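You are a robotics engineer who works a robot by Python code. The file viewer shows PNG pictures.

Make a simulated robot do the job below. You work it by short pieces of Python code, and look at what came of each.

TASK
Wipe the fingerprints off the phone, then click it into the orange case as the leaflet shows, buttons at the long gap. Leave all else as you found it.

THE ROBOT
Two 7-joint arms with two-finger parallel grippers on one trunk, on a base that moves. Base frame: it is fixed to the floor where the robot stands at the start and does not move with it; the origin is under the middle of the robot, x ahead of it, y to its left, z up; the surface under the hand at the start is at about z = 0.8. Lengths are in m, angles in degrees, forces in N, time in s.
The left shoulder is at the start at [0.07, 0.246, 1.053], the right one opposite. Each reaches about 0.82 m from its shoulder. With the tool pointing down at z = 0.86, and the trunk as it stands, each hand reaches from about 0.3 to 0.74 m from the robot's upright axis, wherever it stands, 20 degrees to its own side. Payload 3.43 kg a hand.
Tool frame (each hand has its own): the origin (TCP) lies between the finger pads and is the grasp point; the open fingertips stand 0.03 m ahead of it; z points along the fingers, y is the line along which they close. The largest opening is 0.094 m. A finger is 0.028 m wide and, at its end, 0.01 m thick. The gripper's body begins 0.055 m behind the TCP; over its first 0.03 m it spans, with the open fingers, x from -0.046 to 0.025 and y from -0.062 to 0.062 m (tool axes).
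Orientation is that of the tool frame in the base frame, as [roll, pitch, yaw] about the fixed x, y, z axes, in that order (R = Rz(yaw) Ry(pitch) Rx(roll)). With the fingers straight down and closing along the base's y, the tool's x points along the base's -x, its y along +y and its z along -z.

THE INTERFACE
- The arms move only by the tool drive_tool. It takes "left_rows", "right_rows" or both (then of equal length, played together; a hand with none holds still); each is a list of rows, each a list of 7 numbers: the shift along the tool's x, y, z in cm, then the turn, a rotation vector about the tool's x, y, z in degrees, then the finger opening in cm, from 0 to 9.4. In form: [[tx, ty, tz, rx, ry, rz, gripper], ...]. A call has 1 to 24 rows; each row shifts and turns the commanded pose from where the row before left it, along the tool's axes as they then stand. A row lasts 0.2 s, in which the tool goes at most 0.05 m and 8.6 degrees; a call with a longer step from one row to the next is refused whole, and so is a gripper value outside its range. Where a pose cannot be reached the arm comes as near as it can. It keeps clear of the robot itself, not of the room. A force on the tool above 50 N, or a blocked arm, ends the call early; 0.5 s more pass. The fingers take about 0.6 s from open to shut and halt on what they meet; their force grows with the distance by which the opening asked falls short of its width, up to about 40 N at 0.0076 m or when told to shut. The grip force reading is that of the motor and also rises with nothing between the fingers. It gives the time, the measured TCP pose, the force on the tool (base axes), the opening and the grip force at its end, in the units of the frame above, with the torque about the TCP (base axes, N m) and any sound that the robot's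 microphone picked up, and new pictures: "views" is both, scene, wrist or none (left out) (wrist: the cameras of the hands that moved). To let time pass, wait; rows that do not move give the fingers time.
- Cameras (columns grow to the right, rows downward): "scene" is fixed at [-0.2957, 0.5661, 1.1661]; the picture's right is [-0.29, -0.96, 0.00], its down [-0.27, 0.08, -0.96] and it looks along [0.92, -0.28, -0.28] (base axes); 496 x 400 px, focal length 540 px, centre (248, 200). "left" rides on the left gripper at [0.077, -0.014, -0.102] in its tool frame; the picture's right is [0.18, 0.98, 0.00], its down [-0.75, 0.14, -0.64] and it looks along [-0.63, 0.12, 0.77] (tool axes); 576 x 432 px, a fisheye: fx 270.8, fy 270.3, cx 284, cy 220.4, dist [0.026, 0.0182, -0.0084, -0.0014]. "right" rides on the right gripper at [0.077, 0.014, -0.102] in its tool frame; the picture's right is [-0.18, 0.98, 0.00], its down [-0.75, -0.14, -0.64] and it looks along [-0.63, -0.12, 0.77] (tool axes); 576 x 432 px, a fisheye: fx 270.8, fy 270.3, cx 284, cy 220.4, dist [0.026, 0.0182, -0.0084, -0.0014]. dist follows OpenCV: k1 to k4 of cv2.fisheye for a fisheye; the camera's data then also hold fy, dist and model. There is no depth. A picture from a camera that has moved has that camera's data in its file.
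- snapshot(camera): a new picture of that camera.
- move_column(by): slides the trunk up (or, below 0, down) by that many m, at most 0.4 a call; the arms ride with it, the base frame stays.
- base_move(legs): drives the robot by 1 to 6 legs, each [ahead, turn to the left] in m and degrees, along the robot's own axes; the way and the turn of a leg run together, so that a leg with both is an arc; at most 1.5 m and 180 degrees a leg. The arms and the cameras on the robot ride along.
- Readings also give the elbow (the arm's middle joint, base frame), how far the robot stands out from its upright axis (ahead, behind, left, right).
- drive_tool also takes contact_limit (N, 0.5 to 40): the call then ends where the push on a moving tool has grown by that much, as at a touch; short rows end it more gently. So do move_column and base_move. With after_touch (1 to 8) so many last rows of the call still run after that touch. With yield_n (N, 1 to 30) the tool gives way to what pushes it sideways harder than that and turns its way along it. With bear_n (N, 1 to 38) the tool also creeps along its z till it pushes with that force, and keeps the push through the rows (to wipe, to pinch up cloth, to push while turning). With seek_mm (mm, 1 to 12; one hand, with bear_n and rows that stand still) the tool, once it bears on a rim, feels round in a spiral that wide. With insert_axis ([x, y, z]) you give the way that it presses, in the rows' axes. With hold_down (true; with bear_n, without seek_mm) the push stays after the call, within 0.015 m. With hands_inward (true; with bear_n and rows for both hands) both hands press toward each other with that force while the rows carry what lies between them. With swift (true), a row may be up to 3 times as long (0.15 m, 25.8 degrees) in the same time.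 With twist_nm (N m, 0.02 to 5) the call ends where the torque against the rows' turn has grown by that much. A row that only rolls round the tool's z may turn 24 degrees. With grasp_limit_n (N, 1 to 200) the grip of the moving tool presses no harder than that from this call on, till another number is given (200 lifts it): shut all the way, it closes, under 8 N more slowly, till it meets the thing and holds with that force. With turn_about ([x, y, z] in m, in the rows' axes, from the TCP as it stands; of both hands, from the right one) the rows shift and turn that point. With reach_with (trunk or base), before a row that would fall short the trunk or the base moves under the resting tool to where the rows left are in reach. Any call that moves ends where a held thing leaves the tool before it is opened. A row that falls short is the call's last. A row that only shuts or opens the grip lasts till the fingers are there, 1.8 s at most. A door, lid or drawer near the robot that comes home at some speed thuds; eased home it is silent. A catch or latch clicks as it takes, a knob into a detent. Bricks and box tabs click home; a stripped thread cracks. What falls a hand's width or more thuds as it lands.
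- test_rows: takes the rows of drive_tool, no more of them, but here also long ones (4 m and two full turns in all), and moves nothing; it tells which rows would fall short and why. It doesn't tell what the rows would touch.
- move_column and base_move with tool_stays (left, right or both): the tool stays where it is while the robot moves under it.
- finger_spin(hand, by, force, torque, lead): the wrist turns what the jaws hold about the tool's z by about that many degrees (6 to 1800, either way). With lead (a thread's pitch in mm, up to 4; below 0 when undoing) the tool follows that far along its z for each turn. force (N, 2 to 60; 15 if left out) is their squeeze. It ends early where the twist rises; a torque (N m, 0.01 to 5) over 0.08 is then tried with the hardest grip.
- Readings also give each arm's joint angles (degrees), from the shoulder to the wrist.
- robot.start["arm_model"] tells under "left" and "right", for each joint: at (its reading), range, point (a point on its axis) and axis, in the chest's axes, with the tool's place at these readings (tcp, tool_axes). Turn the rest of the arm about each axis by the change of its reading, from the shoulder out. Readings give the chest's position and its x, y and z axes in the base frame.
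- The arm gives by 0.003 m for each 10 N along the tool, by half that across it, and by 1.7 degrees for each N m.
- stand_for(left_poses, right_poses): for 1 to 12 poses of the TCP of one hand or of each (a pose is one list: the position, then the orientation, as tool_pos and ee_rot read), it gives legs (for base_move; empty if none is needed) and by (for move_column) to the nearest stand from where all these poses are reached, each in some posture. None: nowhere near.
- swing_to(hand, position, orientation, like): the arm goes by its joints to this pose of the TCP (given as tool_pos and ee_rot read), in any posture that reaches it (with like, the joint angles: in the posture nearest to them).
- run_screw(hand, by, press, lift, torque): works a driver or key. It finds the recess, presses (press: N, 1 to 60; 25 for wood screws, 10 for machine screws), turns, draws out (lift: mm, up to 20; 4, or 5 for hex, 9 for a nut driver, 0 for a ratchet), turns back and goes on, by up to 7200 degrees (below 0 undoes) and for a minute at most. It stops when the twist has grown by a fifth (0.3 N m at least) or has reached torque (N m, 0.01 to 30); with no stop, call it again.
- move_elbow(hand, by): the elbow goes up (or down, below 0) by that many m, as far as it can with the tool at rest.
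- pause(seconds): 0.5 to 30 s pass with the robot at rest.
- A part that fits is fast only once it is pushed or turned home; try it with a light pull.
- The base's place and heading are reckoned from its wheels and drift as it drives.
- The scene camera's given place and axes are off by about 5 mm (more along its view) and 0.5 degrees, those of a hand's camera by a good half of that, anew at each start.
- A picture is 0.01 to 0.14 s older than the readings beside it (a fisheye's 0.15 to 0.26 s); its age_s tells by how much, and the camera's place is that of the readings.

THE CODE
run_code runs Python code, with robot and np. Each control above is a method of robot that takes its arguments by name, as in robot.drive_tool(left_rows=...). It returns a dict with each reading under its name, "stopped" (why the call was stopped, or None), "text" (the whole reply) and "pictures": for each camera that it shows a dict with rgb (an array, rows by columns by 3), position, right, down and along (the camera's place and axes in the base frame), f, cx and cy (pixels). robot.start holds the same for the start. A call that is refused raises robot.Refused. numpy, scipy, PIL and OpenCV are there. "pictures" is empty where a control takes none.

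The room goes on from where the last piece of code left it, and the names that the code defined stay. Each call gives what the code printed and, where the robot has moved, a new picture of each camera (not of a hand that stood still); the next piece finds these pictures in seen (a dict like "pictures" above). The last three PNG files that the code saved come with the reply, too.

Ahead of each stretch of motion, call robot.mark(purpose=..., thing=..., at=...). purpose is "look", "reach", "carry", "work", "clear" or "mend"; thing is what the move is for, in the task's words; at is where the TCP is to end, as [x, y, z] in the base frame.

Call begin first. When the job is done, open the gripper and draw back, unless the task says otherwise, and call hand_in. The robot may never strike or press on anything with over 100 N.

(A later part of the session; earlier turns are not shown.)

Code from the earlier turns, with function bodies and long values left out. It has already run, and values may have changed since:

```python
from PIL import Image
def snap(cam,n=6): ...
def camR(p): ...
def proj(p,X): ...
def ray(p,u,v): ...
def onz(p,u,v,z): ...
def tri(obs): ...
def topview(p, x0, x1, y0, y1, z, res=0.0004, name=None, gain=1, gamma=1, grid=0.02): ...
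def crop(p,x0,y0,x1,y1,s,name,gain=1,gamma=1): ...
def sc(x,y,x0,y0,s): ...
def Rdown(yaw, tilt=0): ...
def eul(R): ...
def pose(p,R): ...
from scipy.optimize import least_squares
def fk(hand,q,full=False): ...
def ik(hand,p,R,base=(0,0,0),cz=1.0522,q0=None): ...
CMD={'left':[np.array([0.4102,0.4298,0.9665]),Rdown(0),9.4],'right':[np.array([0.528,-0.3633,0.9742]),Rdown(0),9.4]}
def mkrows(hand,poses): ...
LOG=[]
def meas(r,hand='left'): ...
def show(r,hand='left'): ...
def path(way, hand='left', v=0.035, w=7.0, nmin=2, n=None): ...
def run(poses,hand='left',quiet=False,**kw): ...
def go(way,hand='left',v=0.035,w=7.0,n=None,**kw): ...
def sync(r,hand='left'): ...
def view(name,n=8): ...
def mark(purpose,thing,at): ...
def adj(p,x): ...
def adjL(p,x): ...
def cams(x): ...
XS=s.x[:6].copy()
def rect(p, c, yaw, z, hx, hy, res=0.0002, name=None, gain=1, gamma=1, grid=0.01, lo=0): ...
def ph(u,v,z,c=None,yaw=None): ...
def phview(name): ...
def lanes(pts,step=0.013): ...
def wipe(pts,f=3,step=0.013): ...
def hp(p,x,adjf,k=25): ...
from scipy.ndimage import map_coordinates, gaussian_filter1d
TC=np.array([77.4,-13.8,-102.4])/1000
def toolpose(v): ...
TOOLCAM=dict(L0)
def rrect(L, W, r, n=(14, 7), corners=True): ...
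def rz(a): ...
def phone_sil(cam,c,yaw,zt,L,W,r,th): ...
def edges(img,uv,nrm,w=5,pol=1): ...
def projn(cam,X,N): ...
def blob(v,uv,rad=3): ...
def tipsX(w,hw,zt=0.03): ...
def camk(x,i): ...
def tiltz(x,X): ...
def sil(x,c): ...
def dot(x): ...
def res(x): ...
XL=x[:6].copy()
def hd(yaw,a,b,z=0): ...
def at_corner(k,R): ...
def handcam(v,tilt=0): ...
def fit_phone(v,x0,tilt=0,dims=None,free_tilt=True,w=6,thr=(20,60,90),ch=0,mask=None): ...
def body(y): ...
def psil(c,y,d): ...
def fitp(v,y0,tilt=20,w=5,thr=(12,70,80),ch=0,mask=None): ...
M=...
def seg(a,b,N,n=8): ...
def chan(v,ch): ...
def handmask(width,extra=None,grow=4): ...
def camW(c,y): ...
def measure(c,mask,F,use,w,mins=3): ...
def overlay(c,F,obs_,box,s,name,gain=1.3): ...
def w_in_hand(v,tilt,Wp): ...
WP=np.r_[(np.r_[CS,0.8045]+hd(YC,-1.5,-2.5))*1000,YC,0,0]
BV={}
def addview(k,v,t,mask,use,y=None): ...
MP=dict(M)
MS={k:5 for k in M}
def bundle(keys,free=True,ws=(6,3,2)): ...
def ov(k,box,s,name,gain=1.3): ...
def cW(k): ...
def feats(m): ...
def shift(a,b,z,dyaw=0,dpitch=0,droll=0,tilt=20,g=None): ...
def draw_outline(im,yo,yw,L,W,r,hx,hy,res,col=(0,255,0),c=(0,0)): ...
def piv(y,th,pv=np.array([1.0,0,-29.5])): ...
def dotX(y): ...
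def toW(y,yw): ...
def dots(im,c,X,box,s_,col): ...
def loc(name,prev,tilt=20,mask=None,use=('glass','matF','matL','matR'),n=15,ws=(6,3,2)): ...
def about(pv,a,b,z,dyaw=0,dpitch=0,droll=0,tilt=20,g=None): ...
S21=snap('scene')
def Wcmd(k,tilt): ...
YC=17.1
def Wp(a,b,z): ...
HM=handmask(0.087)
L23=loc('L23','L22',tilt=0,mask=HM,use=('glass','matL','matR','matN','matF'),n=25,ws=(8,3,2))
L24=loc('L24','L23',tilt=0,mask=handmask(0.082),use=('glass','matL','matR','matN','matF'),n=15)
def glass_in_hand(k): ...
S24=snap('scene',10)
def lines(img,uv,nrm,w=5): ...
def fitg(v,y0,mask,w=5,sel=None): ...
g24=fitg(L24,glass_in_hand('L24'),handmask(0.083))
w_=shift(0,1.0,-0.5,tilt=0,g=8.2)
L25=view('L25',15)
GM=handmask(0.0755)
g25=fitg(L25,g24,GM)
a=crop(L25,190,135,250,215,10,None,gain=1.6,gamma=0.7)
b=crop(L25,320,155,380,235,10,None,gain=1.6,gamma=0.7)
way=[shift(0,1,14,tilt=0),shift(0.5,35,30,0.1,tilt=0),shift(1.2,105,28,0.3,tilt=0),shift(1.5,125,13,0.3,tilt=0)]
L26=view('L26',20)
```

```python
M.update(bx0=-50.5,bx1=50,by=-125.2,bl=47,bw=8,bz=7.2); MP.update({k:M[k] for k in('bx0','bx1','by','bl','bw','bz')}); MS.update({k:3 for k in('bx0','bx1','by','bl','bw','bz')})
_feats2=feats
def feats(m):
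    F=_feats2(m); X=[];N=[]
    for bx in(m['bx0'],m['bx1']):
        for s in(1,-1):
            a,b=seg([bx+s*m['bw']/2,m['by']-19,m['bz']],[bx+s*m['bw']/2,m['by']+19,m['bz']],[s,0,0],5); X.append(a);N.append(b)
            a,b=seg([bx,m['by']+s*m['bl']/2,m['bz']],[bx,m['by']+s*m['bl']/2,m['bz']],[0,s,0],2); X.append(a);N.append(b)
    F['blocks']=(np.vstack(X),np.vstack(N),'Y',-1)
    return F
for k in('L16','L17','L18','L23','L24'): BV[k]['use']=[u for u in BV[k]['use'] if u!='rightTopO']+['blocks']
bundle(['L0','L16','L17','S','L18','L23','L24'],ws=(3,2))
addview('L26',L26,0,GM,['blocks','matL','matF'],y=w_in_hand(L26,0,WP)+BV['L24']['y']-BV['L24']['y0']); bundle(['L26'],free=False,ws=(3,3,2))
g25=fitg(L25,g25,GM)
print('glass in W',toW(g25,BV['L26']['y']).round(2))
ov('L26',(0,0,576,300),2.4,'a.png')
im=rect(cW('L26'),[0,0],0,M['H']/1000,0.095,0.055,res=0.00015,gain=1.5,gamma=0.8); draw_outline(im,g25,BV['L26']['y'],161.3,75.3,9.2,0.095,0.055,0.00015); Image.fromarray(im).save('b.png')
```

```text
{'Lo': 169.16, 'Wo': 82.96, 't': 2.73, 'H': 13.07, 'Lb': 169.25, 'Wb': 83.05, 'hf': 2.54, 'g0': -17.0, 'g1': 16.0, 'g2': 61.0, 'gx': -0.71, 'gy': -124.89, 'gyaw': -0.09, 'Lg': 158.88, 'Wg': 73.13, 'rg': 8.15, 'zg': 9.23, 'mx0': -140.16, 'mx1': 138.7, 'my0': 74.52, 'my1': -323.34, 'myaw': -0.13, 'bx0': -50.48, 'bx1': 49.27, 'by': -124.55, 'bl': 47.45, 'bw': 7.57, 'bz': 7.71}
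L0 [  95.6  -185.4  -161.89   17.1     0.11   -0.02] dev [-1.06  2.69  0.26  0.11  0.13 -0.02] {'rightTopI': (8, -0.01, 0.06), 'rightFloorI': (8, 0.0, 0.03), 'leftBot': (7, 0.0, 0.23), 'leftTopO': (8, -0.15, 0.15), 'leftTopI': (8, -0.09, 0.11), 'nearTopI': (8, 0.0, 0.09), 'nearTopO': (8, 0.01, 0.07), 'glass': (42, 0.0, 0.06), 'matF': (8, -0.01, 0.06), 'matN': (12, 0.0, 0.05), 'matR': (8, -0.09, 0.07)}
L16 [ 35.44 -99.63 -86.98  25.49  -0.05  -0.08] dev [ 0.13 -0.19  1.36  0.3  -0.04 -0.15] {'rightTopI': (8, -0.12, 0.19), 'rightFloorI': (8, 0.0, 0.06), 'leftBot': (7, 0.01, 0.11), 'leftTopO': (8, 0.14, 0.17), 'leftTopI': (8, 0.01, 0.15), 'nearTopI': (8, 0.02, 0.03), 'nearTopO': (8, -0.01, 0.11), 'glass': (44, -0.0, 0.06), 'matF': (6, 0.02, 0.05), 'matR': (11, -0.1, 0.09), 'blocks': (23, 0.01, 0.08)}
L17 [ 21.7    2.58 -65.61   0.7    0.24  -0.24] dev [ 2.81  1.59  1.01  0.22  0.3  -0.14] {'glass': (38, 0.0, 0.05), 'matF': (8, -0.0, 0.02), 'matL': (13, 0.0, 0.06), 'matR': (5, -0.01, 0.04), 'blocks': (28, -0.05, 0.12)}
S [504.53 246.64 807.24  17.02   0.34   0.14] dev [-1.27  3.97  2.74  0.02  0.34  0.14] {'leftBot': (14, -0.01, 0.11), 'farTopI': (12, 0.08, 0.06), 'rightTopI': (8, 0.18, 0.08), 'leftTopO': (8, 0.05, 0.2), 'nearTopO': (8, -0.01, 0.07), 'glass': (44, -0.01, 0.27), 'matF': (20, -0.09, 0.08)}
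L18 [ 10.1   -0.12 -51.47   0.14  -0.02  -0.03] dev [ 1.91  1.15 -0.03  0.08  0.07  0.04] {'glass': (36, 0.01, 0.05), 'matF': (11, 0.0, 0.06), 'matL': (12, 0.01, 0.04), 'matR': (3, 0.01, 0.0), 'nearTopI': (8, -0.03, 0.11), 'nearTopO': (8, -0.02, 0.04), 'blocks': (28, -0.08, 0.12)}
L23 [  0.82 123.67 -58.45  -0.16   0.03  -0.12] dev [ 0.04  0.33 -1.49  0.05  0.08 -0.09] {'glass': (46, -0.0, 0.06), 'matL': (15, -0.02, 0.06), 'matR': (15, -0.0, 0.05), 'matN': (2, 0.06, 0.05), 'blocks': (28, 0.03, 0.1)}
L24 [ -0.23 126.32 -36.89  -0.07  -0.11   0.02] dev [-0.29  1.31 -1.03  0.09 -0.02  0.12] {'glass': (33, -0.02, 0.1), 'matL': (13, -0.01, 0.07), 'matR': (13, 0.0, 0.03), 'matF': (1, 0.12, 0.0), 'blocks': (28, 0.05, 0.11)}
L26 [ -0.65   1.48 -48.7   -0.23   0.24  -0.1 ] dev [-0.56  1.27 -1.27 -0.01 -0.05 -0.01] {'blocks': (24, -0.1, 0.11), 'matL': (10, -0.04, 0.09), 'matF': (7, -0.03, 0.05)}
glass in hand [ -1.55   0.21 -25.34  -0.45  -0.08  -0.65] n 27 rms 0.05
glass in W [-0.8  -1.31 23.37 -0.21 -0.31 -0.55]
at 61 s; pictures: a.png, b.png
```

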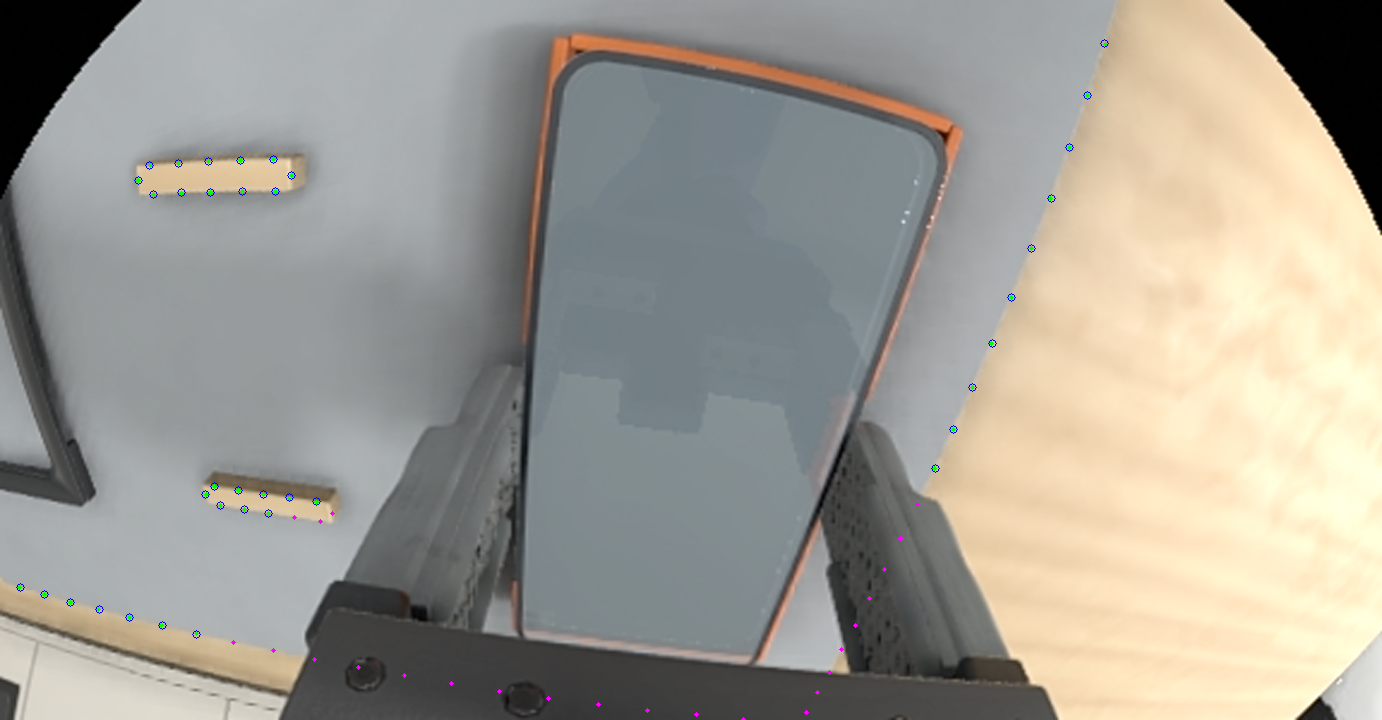

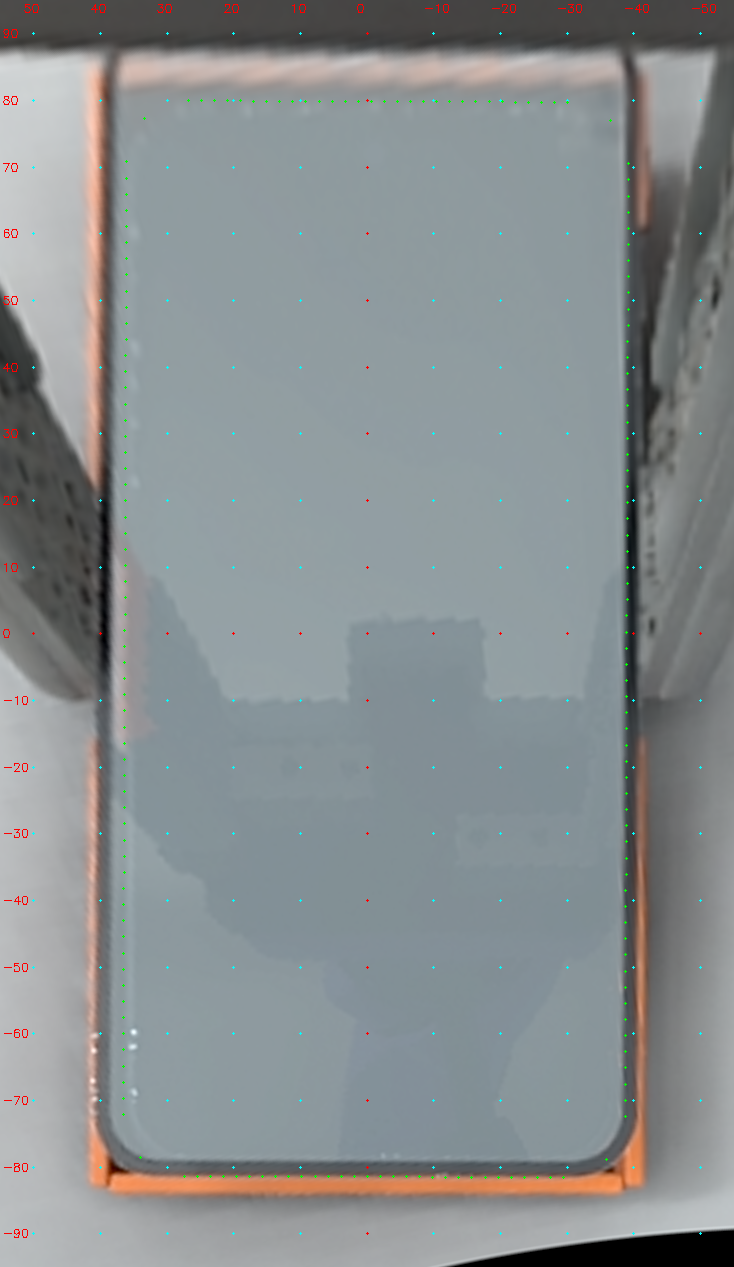

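```python
ps=[shift(1.0,0.7,-1.5,0.1,tilt=0),shift(1.3,1.0,-4.3,0.15,tilt=0),shift(1.3,1.0,-6.3,0.15,tilt=0)]
mark('carry','screen glass',ps[-1][0])
r=run(ps,contact_limit=3)
L27=loc('L27','L26',tilt=0,mask=GM,use=('blocks','matL','matF'),n=20,ws=(3,3,2))
print('glass in W',toW(g25,BV['L27']['y']).round(2))
im=rect(cW('L27'),[0,0],0,M['H']/1000,0.095,0.055,res=0.00015,gain=1.5,gamma=0.8); im0=im.copy(); draw_outline(im,g25,BV['L27']['y'],161.3,75.3,9.2,0.095,0.055,0.00015); Image.fromarray(np.hstack([im0,im])).save('b.png')
S27=snap('scene'); crop(S27,240,215,380,295,9,'c.png',gain=1.5,gamma=0.8);
```

```text
t 62.4 stopped stopped in row 3 (left hand): the force on the tool changed by as much as was asked; the commanded pose now lies on the row's line, as far along as the tool got pos [0.5072 0.2437 0.8522] d(mm) [-1.9 -1.9  3.6] rot [179.8, -0.3, -162.7] drot [ 0.1   0.35 -0.05]
  F [-0.6, 0.7, 1.0] T [0.02, -0.01, 0.02] w 0.0755 gf 6.7 q [144.4, 0.3, 0.4, 102.5, 12.0, -49.0, 30.9] chest [0.0001, 0.0004, 1.0518]
  >> left joints allow a turn about the tool's z of: [260.0, -90.0]
  >> stopped in row 3 (left hand): the force on the tool changed by as much as was asked; the commanded pose now lies on the row's line, as far along as the tool got
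L27 [ -1.82  -0.02 -46.78  -0.31   0.28  -0.24] dev [ 0.43  0.95  0.48  0.03  0.06 -0.04] {'blocks': (25, -0.04, 0.1), 'matL': (10, -0.08, 0.09), 'matF': (7, -0.02, 0.07)}
glass in W [ 0.38  0.14 21.44 -0.13 -0.36 -0.41]
at 62 s; pictures: scene, b.png, c.png
```

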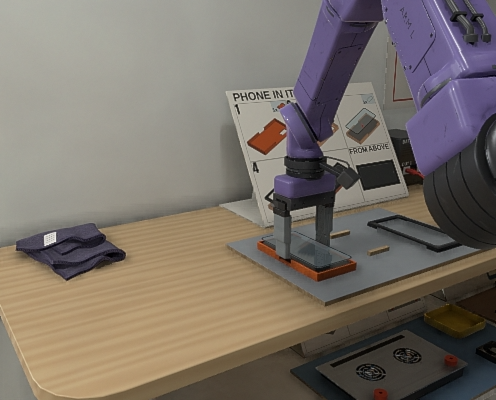

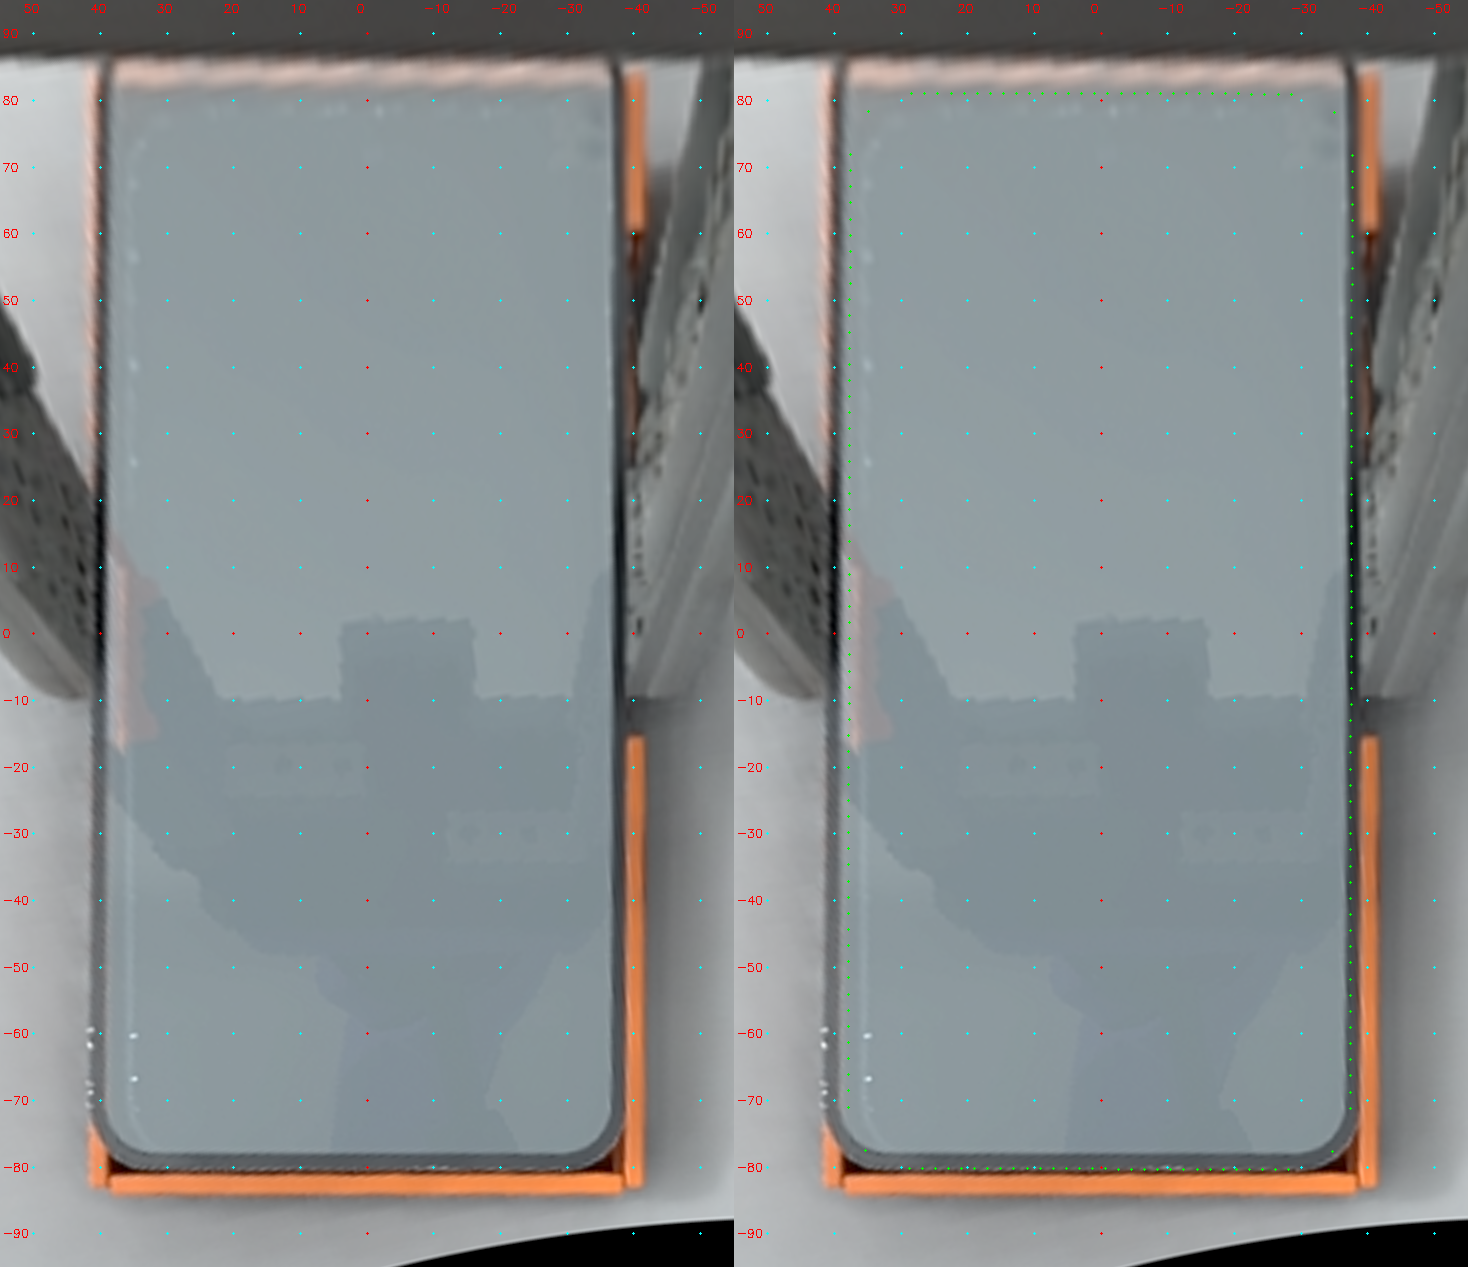

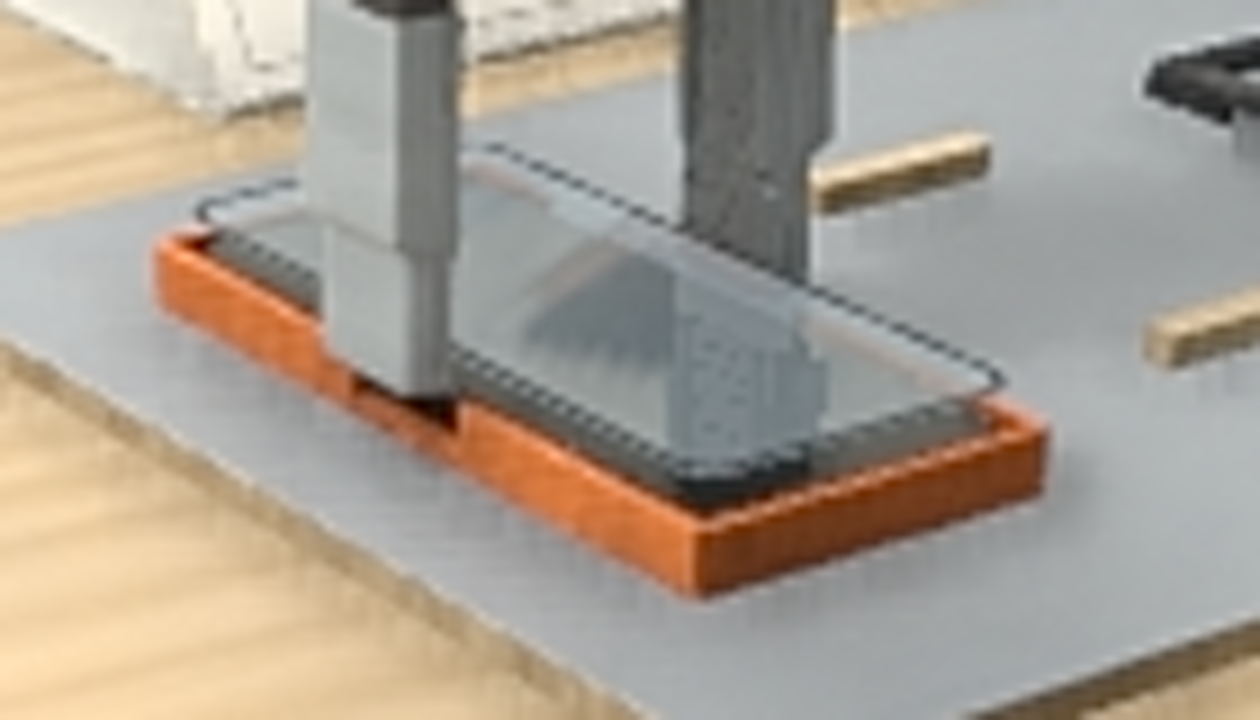

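```python
def fingerpts(w):
    X=[]
    for s in(1,-1):
        for a,b in(((.0133,0),(-.0133,0)),((.0133,.01),(-.0133,.01)),((.0133,0),(.0133,.01))):
            for t in np.linspace(0,1,5): X.append([a[0]+(b[0]-a[0])*t,s*(w/2+a[1]+(b[1]-a[1])*t),0.03])
    return np.array(X)
def scene_ov(S_,k,tilt,w,box,s_,name,extra=None):
    cs=camW(adj(S_,XS),BV['S']['y']); im=np.ascontiguousarray(crop(cs,*box,s_,None,gain=1.5,gamma=0.8)); o,R=body(BV[k]['y'])
    dots(im,cs,(fingerpts(w)@Rdown(0,tilt).T-o)@R,box,s_,(0,255,0))
    P2,_=rrect(M['Lo'],M['Wo'],0.1,n=(40,20)); dots(im,cs,np.c_[P2+[0.8,0],np.full(len(P2),M['H'])]/1000,box,s_,(0,0,255))
    if extra is not None: dots(im,cs,(extra-o)@R,box,s_,(255,255,0))
    Image.fromarray(im).save(name)
P,_=rrect(M['Lg'],M['Wg'],M['rg'],n=(30,12)); o,R=body(g25); GX=np.c_[P,np.zeros(len(P))]/1000@R.T+o
S27=snap('scene',20)
scene_ov(S27,'L27',0,0.0755,(255,220,345,280),15,'a.png',GX)
scene_ov(S24,'L24',0,0.083,(315,205,405,265),15,'b.png')
scene_ov(S21,'L21',20,0.0756,(255,220,345,280),15,'c.png')
```

```text
at 62 s; pictures: a.png, b.png, c.png
```

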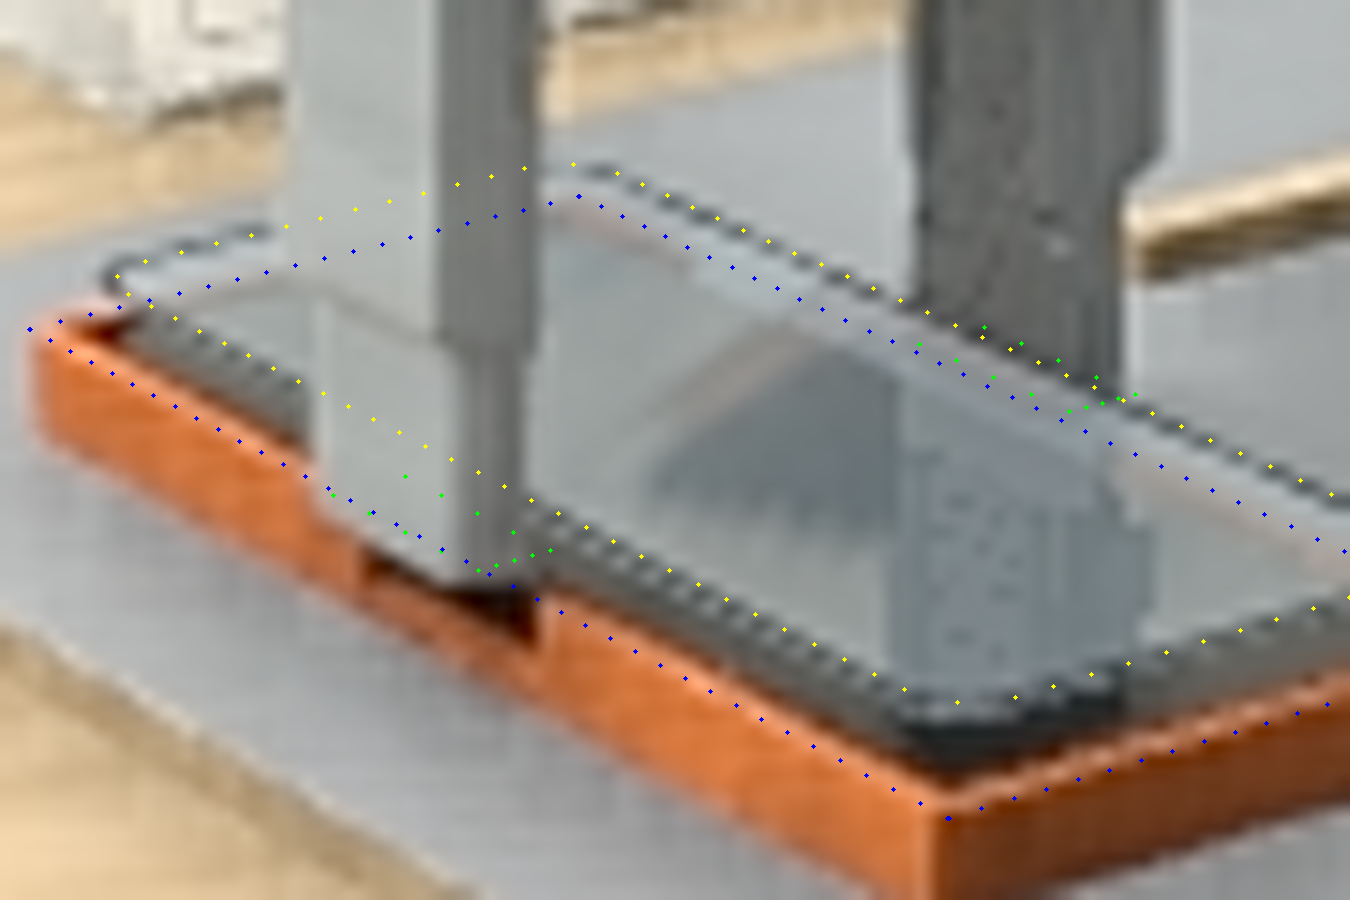

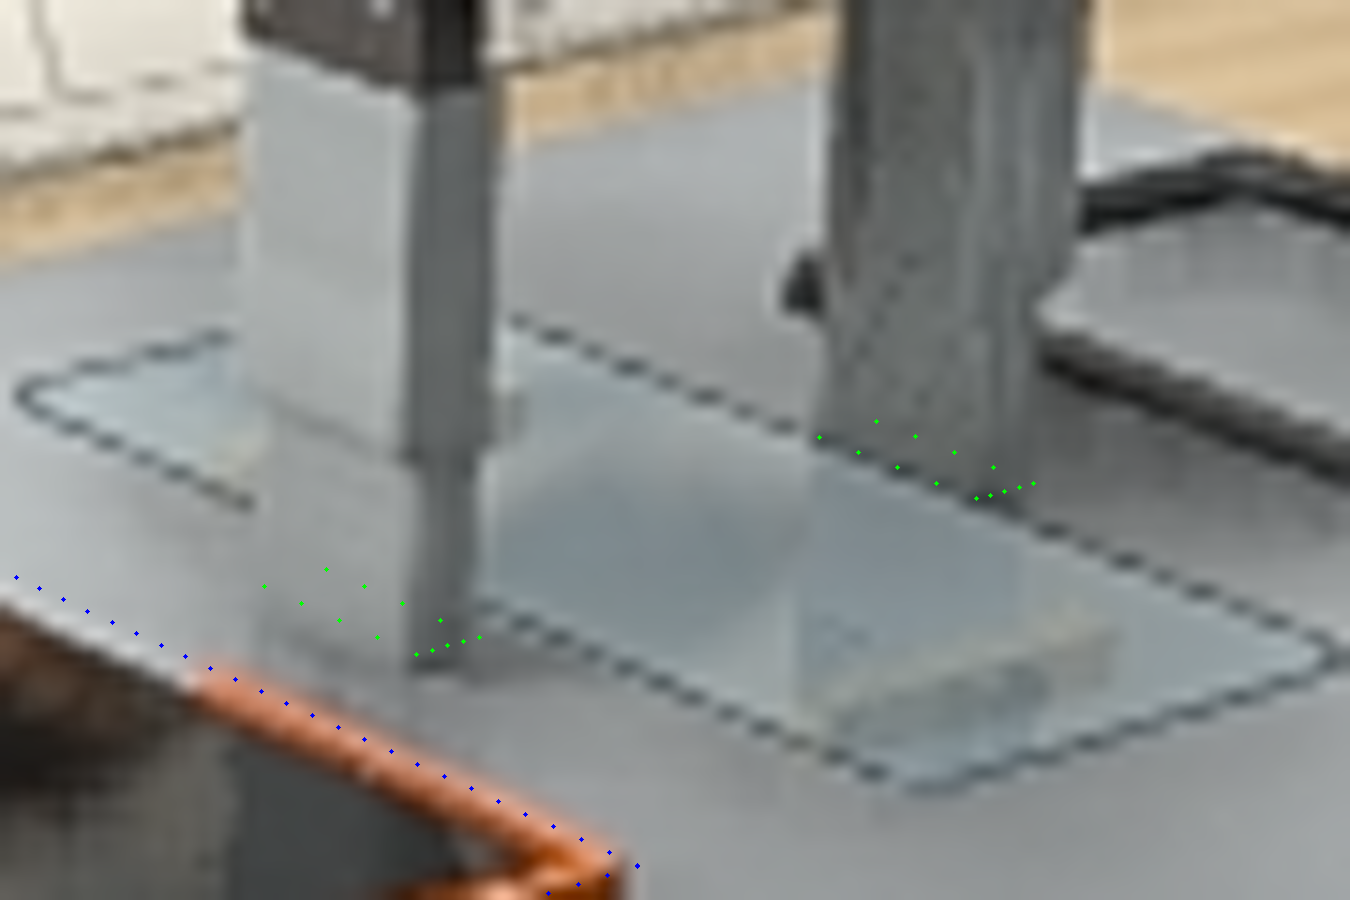

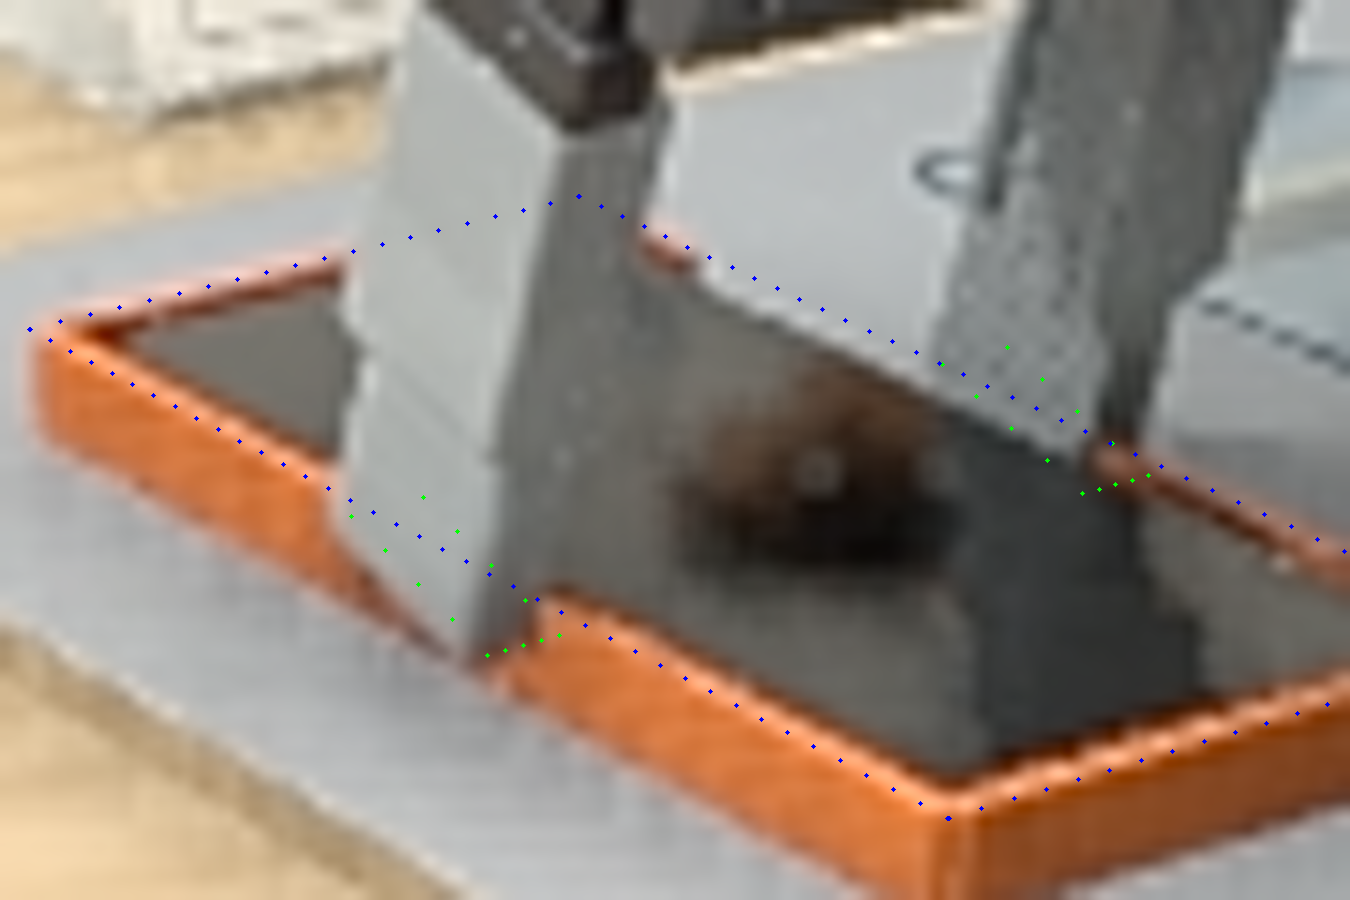

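```python
old=adjL(TOOLCAM,XL)['position']; tip=np.array([0,0,0.03]); new=tip+1.028*(old-tip)
XL_old=XL.copy(); XL=XL.copy(); XL[:3]=camR(TOOLCAM)@(new-TC)*1000; print(XL,(new-old)*1000)
DH=Rdown(0)@(new-old)*1000
for i,(rr,cc) in enumerate(LOG):
    if rr['time_s']==58.6: Pgl=cc
print(Pgl[0])
CMD['left'][0]=CMD['left'][0]+hd(YC,-0.25,-0.25,4.5)
p=CMD['left'][0]; q=Pgl[0]+[0,0,0.0003]
way=[(p+hd(YC,-0.5,-2,9),None,6),(p+hd(YC,-1,-30,18),None,6),(q+hd(YC,0,22,22),Pgl[1],6),(q+hd(YC,0,0,8),Pgl[1],6),(q+hd(YC,0,0,2),Pgl[1],6)]
mark('mend','screen glass',q)
r=run(path(way,v=0.016)+[(q,Pgl[1],6)])
GM=handmask(0.0776)
L28=view('L28',10); addview('L28',L28,0,GM,['blocks','matL','matR'],y=BV['L24']['y']+np.r_[DH+[0,-1,1],0,0,0]); bundle(['L28'],free=False,ws=(6,3,3,2))
g28=fitg(L28,g25+np.r_[DH,0,0,0],GM); print(toW(g28,BV['L28']['y']).round(2))
ov('L28',(0,0,576,300),2.4,'a.png')
```

```text
[-0.53761549 -3.54501804 -5.12200397 -0.20164095 -0.06380114  0.38002028] [ 2.2663059  -0.42035494 -3.65112171]
[0.54308521 0.12421273 0.84192178]
t 65.2 stopped None pos [0.5418 0.1242 0.8394] d(mm) [-1.3 -0.  -2.8] rot [180.0, 0.2, -163.1] drot [ 0.06 -0.19 -0.  ]
  F [-0.6, 0.2, 1.2] T [0.0, -0.02, -0.02] w 0.0755 gf 6.9 q [136.7, -12.0, 8.7, 88.9, 17.9, -54.2, 43.3] chest [0.0002, 0.0004, 1.0518]
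  >> left joints allow a turn about the tool's z of: [270.0, -20.0]
L28 [ -2.71 124.74 -31.86   0.34  -0.01   0.  ] dev [-1.88  0.62  3.33  0.12  0.09  0.03] {'blocks': (26, 0.01, 0.11), 'matL': (14, -0.0, 0.04), 'matR': (13, -0.01, 0.05)}
glass in hand [ -3.8   -0.21 -21.68  -0.45  -0.06  -0.63] n 27 rms 0.06
[  -1.82 -124.94   10.18   -0.78   -0.06   -0.63]
at 65 s; pictures: scene, left, a.png
```

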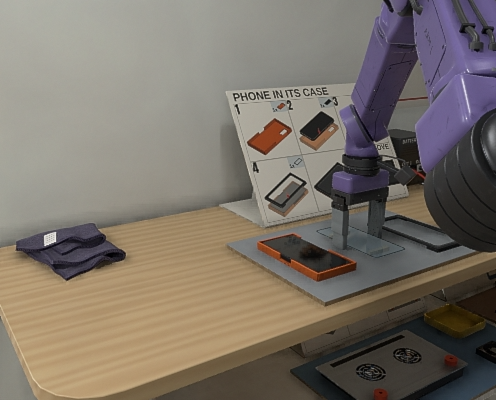

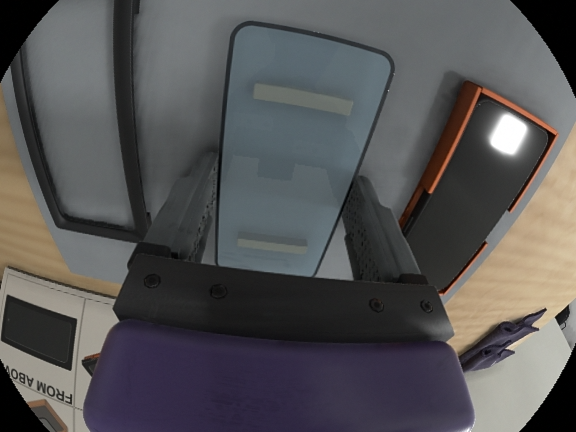

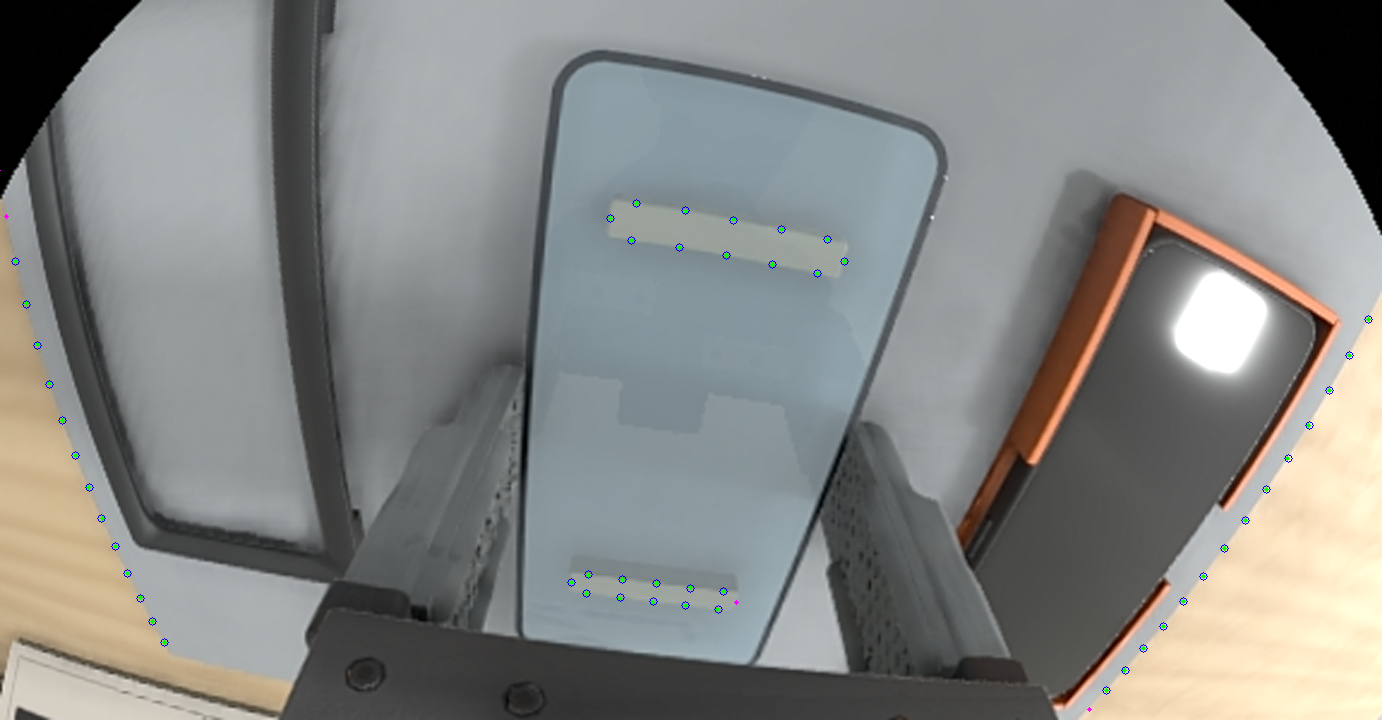

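```python
p,R,_=CMD['left']
ps=[(p,R,8.2),shift(-1.6,0,2.3,-0.1,tilt=0,g=8.2),shift(-3.2,0,4.6,-0.2,tilt=0,g=8.2)]
mark('mend','screen glass',ps[-1][0])
r=run(ps)
L29=loc('L29','L28',tilt=0,mask=handmask(0.085),use=('blocks','matL','matR'),n=15,ws=(5,3,3,2))
g29=fitg(L29,g28+[3.2,0,-5.3,0,0,0],handmask(0.085,grow=3)); print(toW(g29,BV['L29']['y']).round(2))
def fingerpts(w):
    X=[]
    for s in(1,-1):
        for a,b in(((.0137,0),(-.0137,0)),((.0137,.01),(-.0137,.01)),((.0137,0),(.0137,.01))):
            for t in np.linspace(0,1,5): X.append([a[0]+(b[0]-a[0])*t,s*(w/2+a[1]+(b[1]-a[1])*t),0.03])
    return np.array(X)
S29=snap('scene',20); scene_ov(S29,'L29',0,r['left_width']+0.001,(315,205,405,265),15,'b.png')
```

```text
t 66.4 stopped None pos [0.54   0.124  0.8444] d(mm) [-0.   0.7 -2.4] rot [180.0, 0.2, -163.1] drot [ 0.06 -0.19  0.2 ]
  F [0.3, -0.3, 0.9] T [0.04, 0.04, -0.04] w 0.0816 gf 0.0 q [137.7, -12.1, 9.0, 89.8, 18.0, -54.3, 43.5] chest [0.0001, 0.0005, 1.0518]
  >> left joints allow a turn about the tool's z of: [270.0, -20.0]
L29 [  3.29 124.91 -34.93   0.33  -0.09  -0.1 ] dev [ 0.    0.91  3.82  0.23  0.01 -0.06] {'matL': (14, -0.0, 0.03), 'matR': (14, -0.0, 0.03)}
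glass in hand [ -0.95  -0.65 -25.25  -0.42  -0.12  -1.01] n 35 rms 0.11
[  -4.99 -125.54    9.45   -0.76   -0.02   -0.91]
at 66 s; pictures: scene, left, b.png
```

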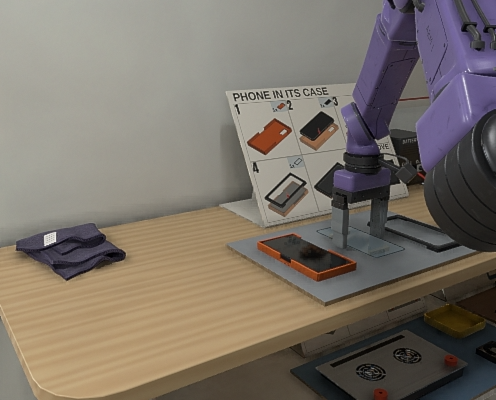

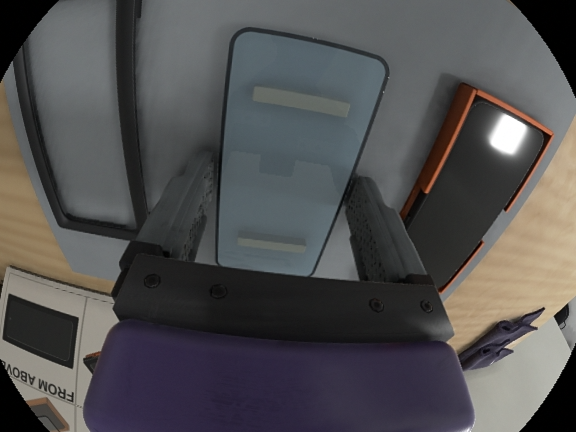

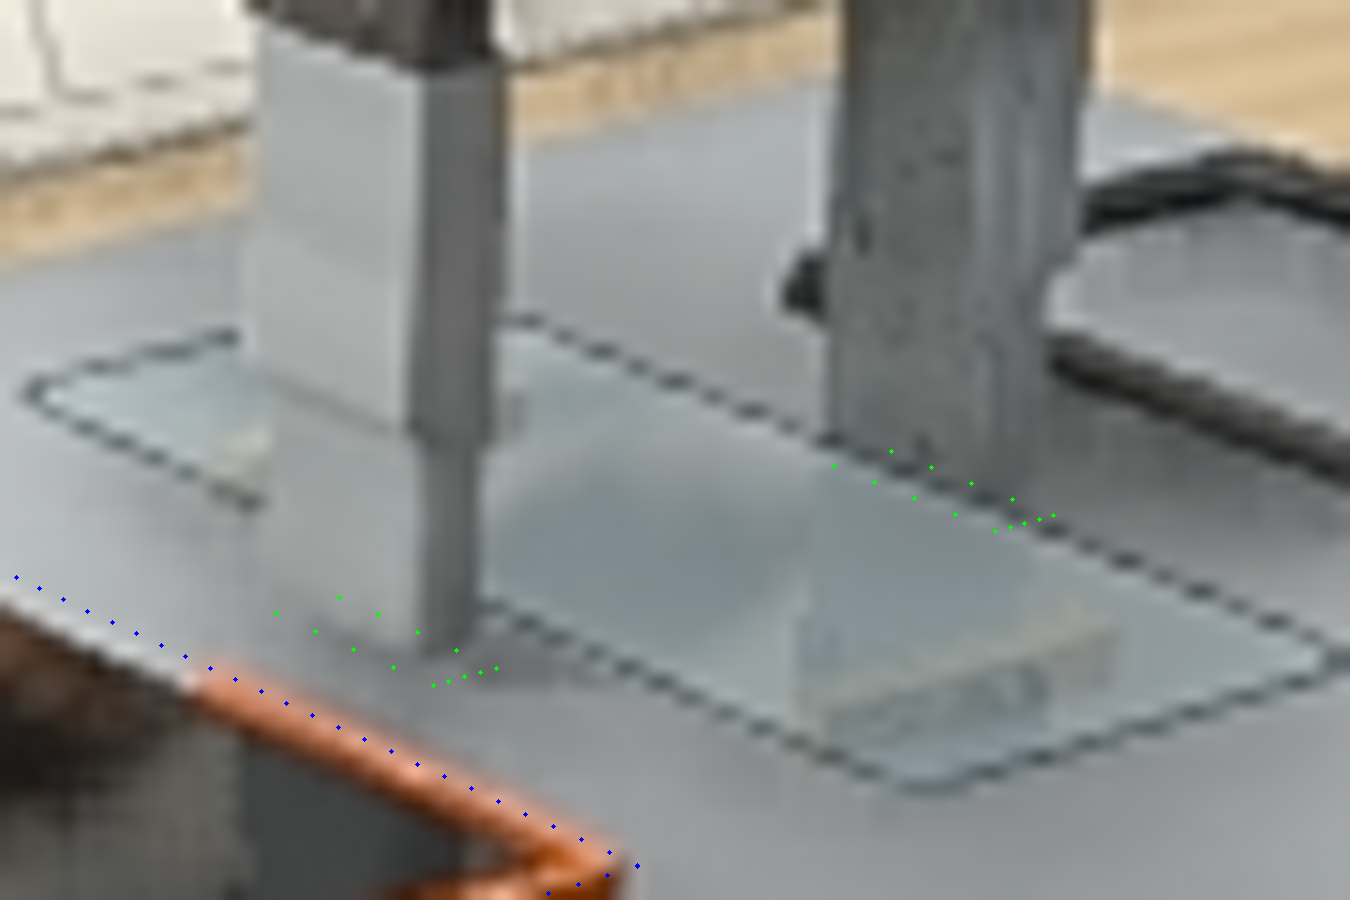

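```python
BV['L29']['y']=BV['L28']['y']+[2.9,-0.4,-4,0,0,0]; BV['L29']['y0'][:3]=BV['L29']['y'][:3]; bundle(['L29'],free=False,ws=(4,3,2))
print(toW(g29,BV['L29']['y']).round(2))
scene_ov(S29,'L29',0,r['left_width']+0.001,(315,205,405,265),15,'b.png')
a=crop(S24,325,235,355,255,25,None,gain=2.2,gamma=1.6); b=crop(S29,325,235,355,255,25,None,gain=2.2,gamma=1.6)
Image.fromarray(np.hstack([a,b])).save('a.png')
```

```text
L29 [ -0.72 124.5  -34.79   0.35  -0.1   -0.03] dev [-0.91  0.16  1.06  0.25  0.01  0.01] {'blocks': (28, 0.0, 0.11), 'matL': (13, 0.0, 0.0), 'matR': (14, 0.02, 0.04)}
[  -1.03 -125.15    9.48   -0.78   -0.01   -0.98]
at 66 s; pictures: b.png, a.png
```

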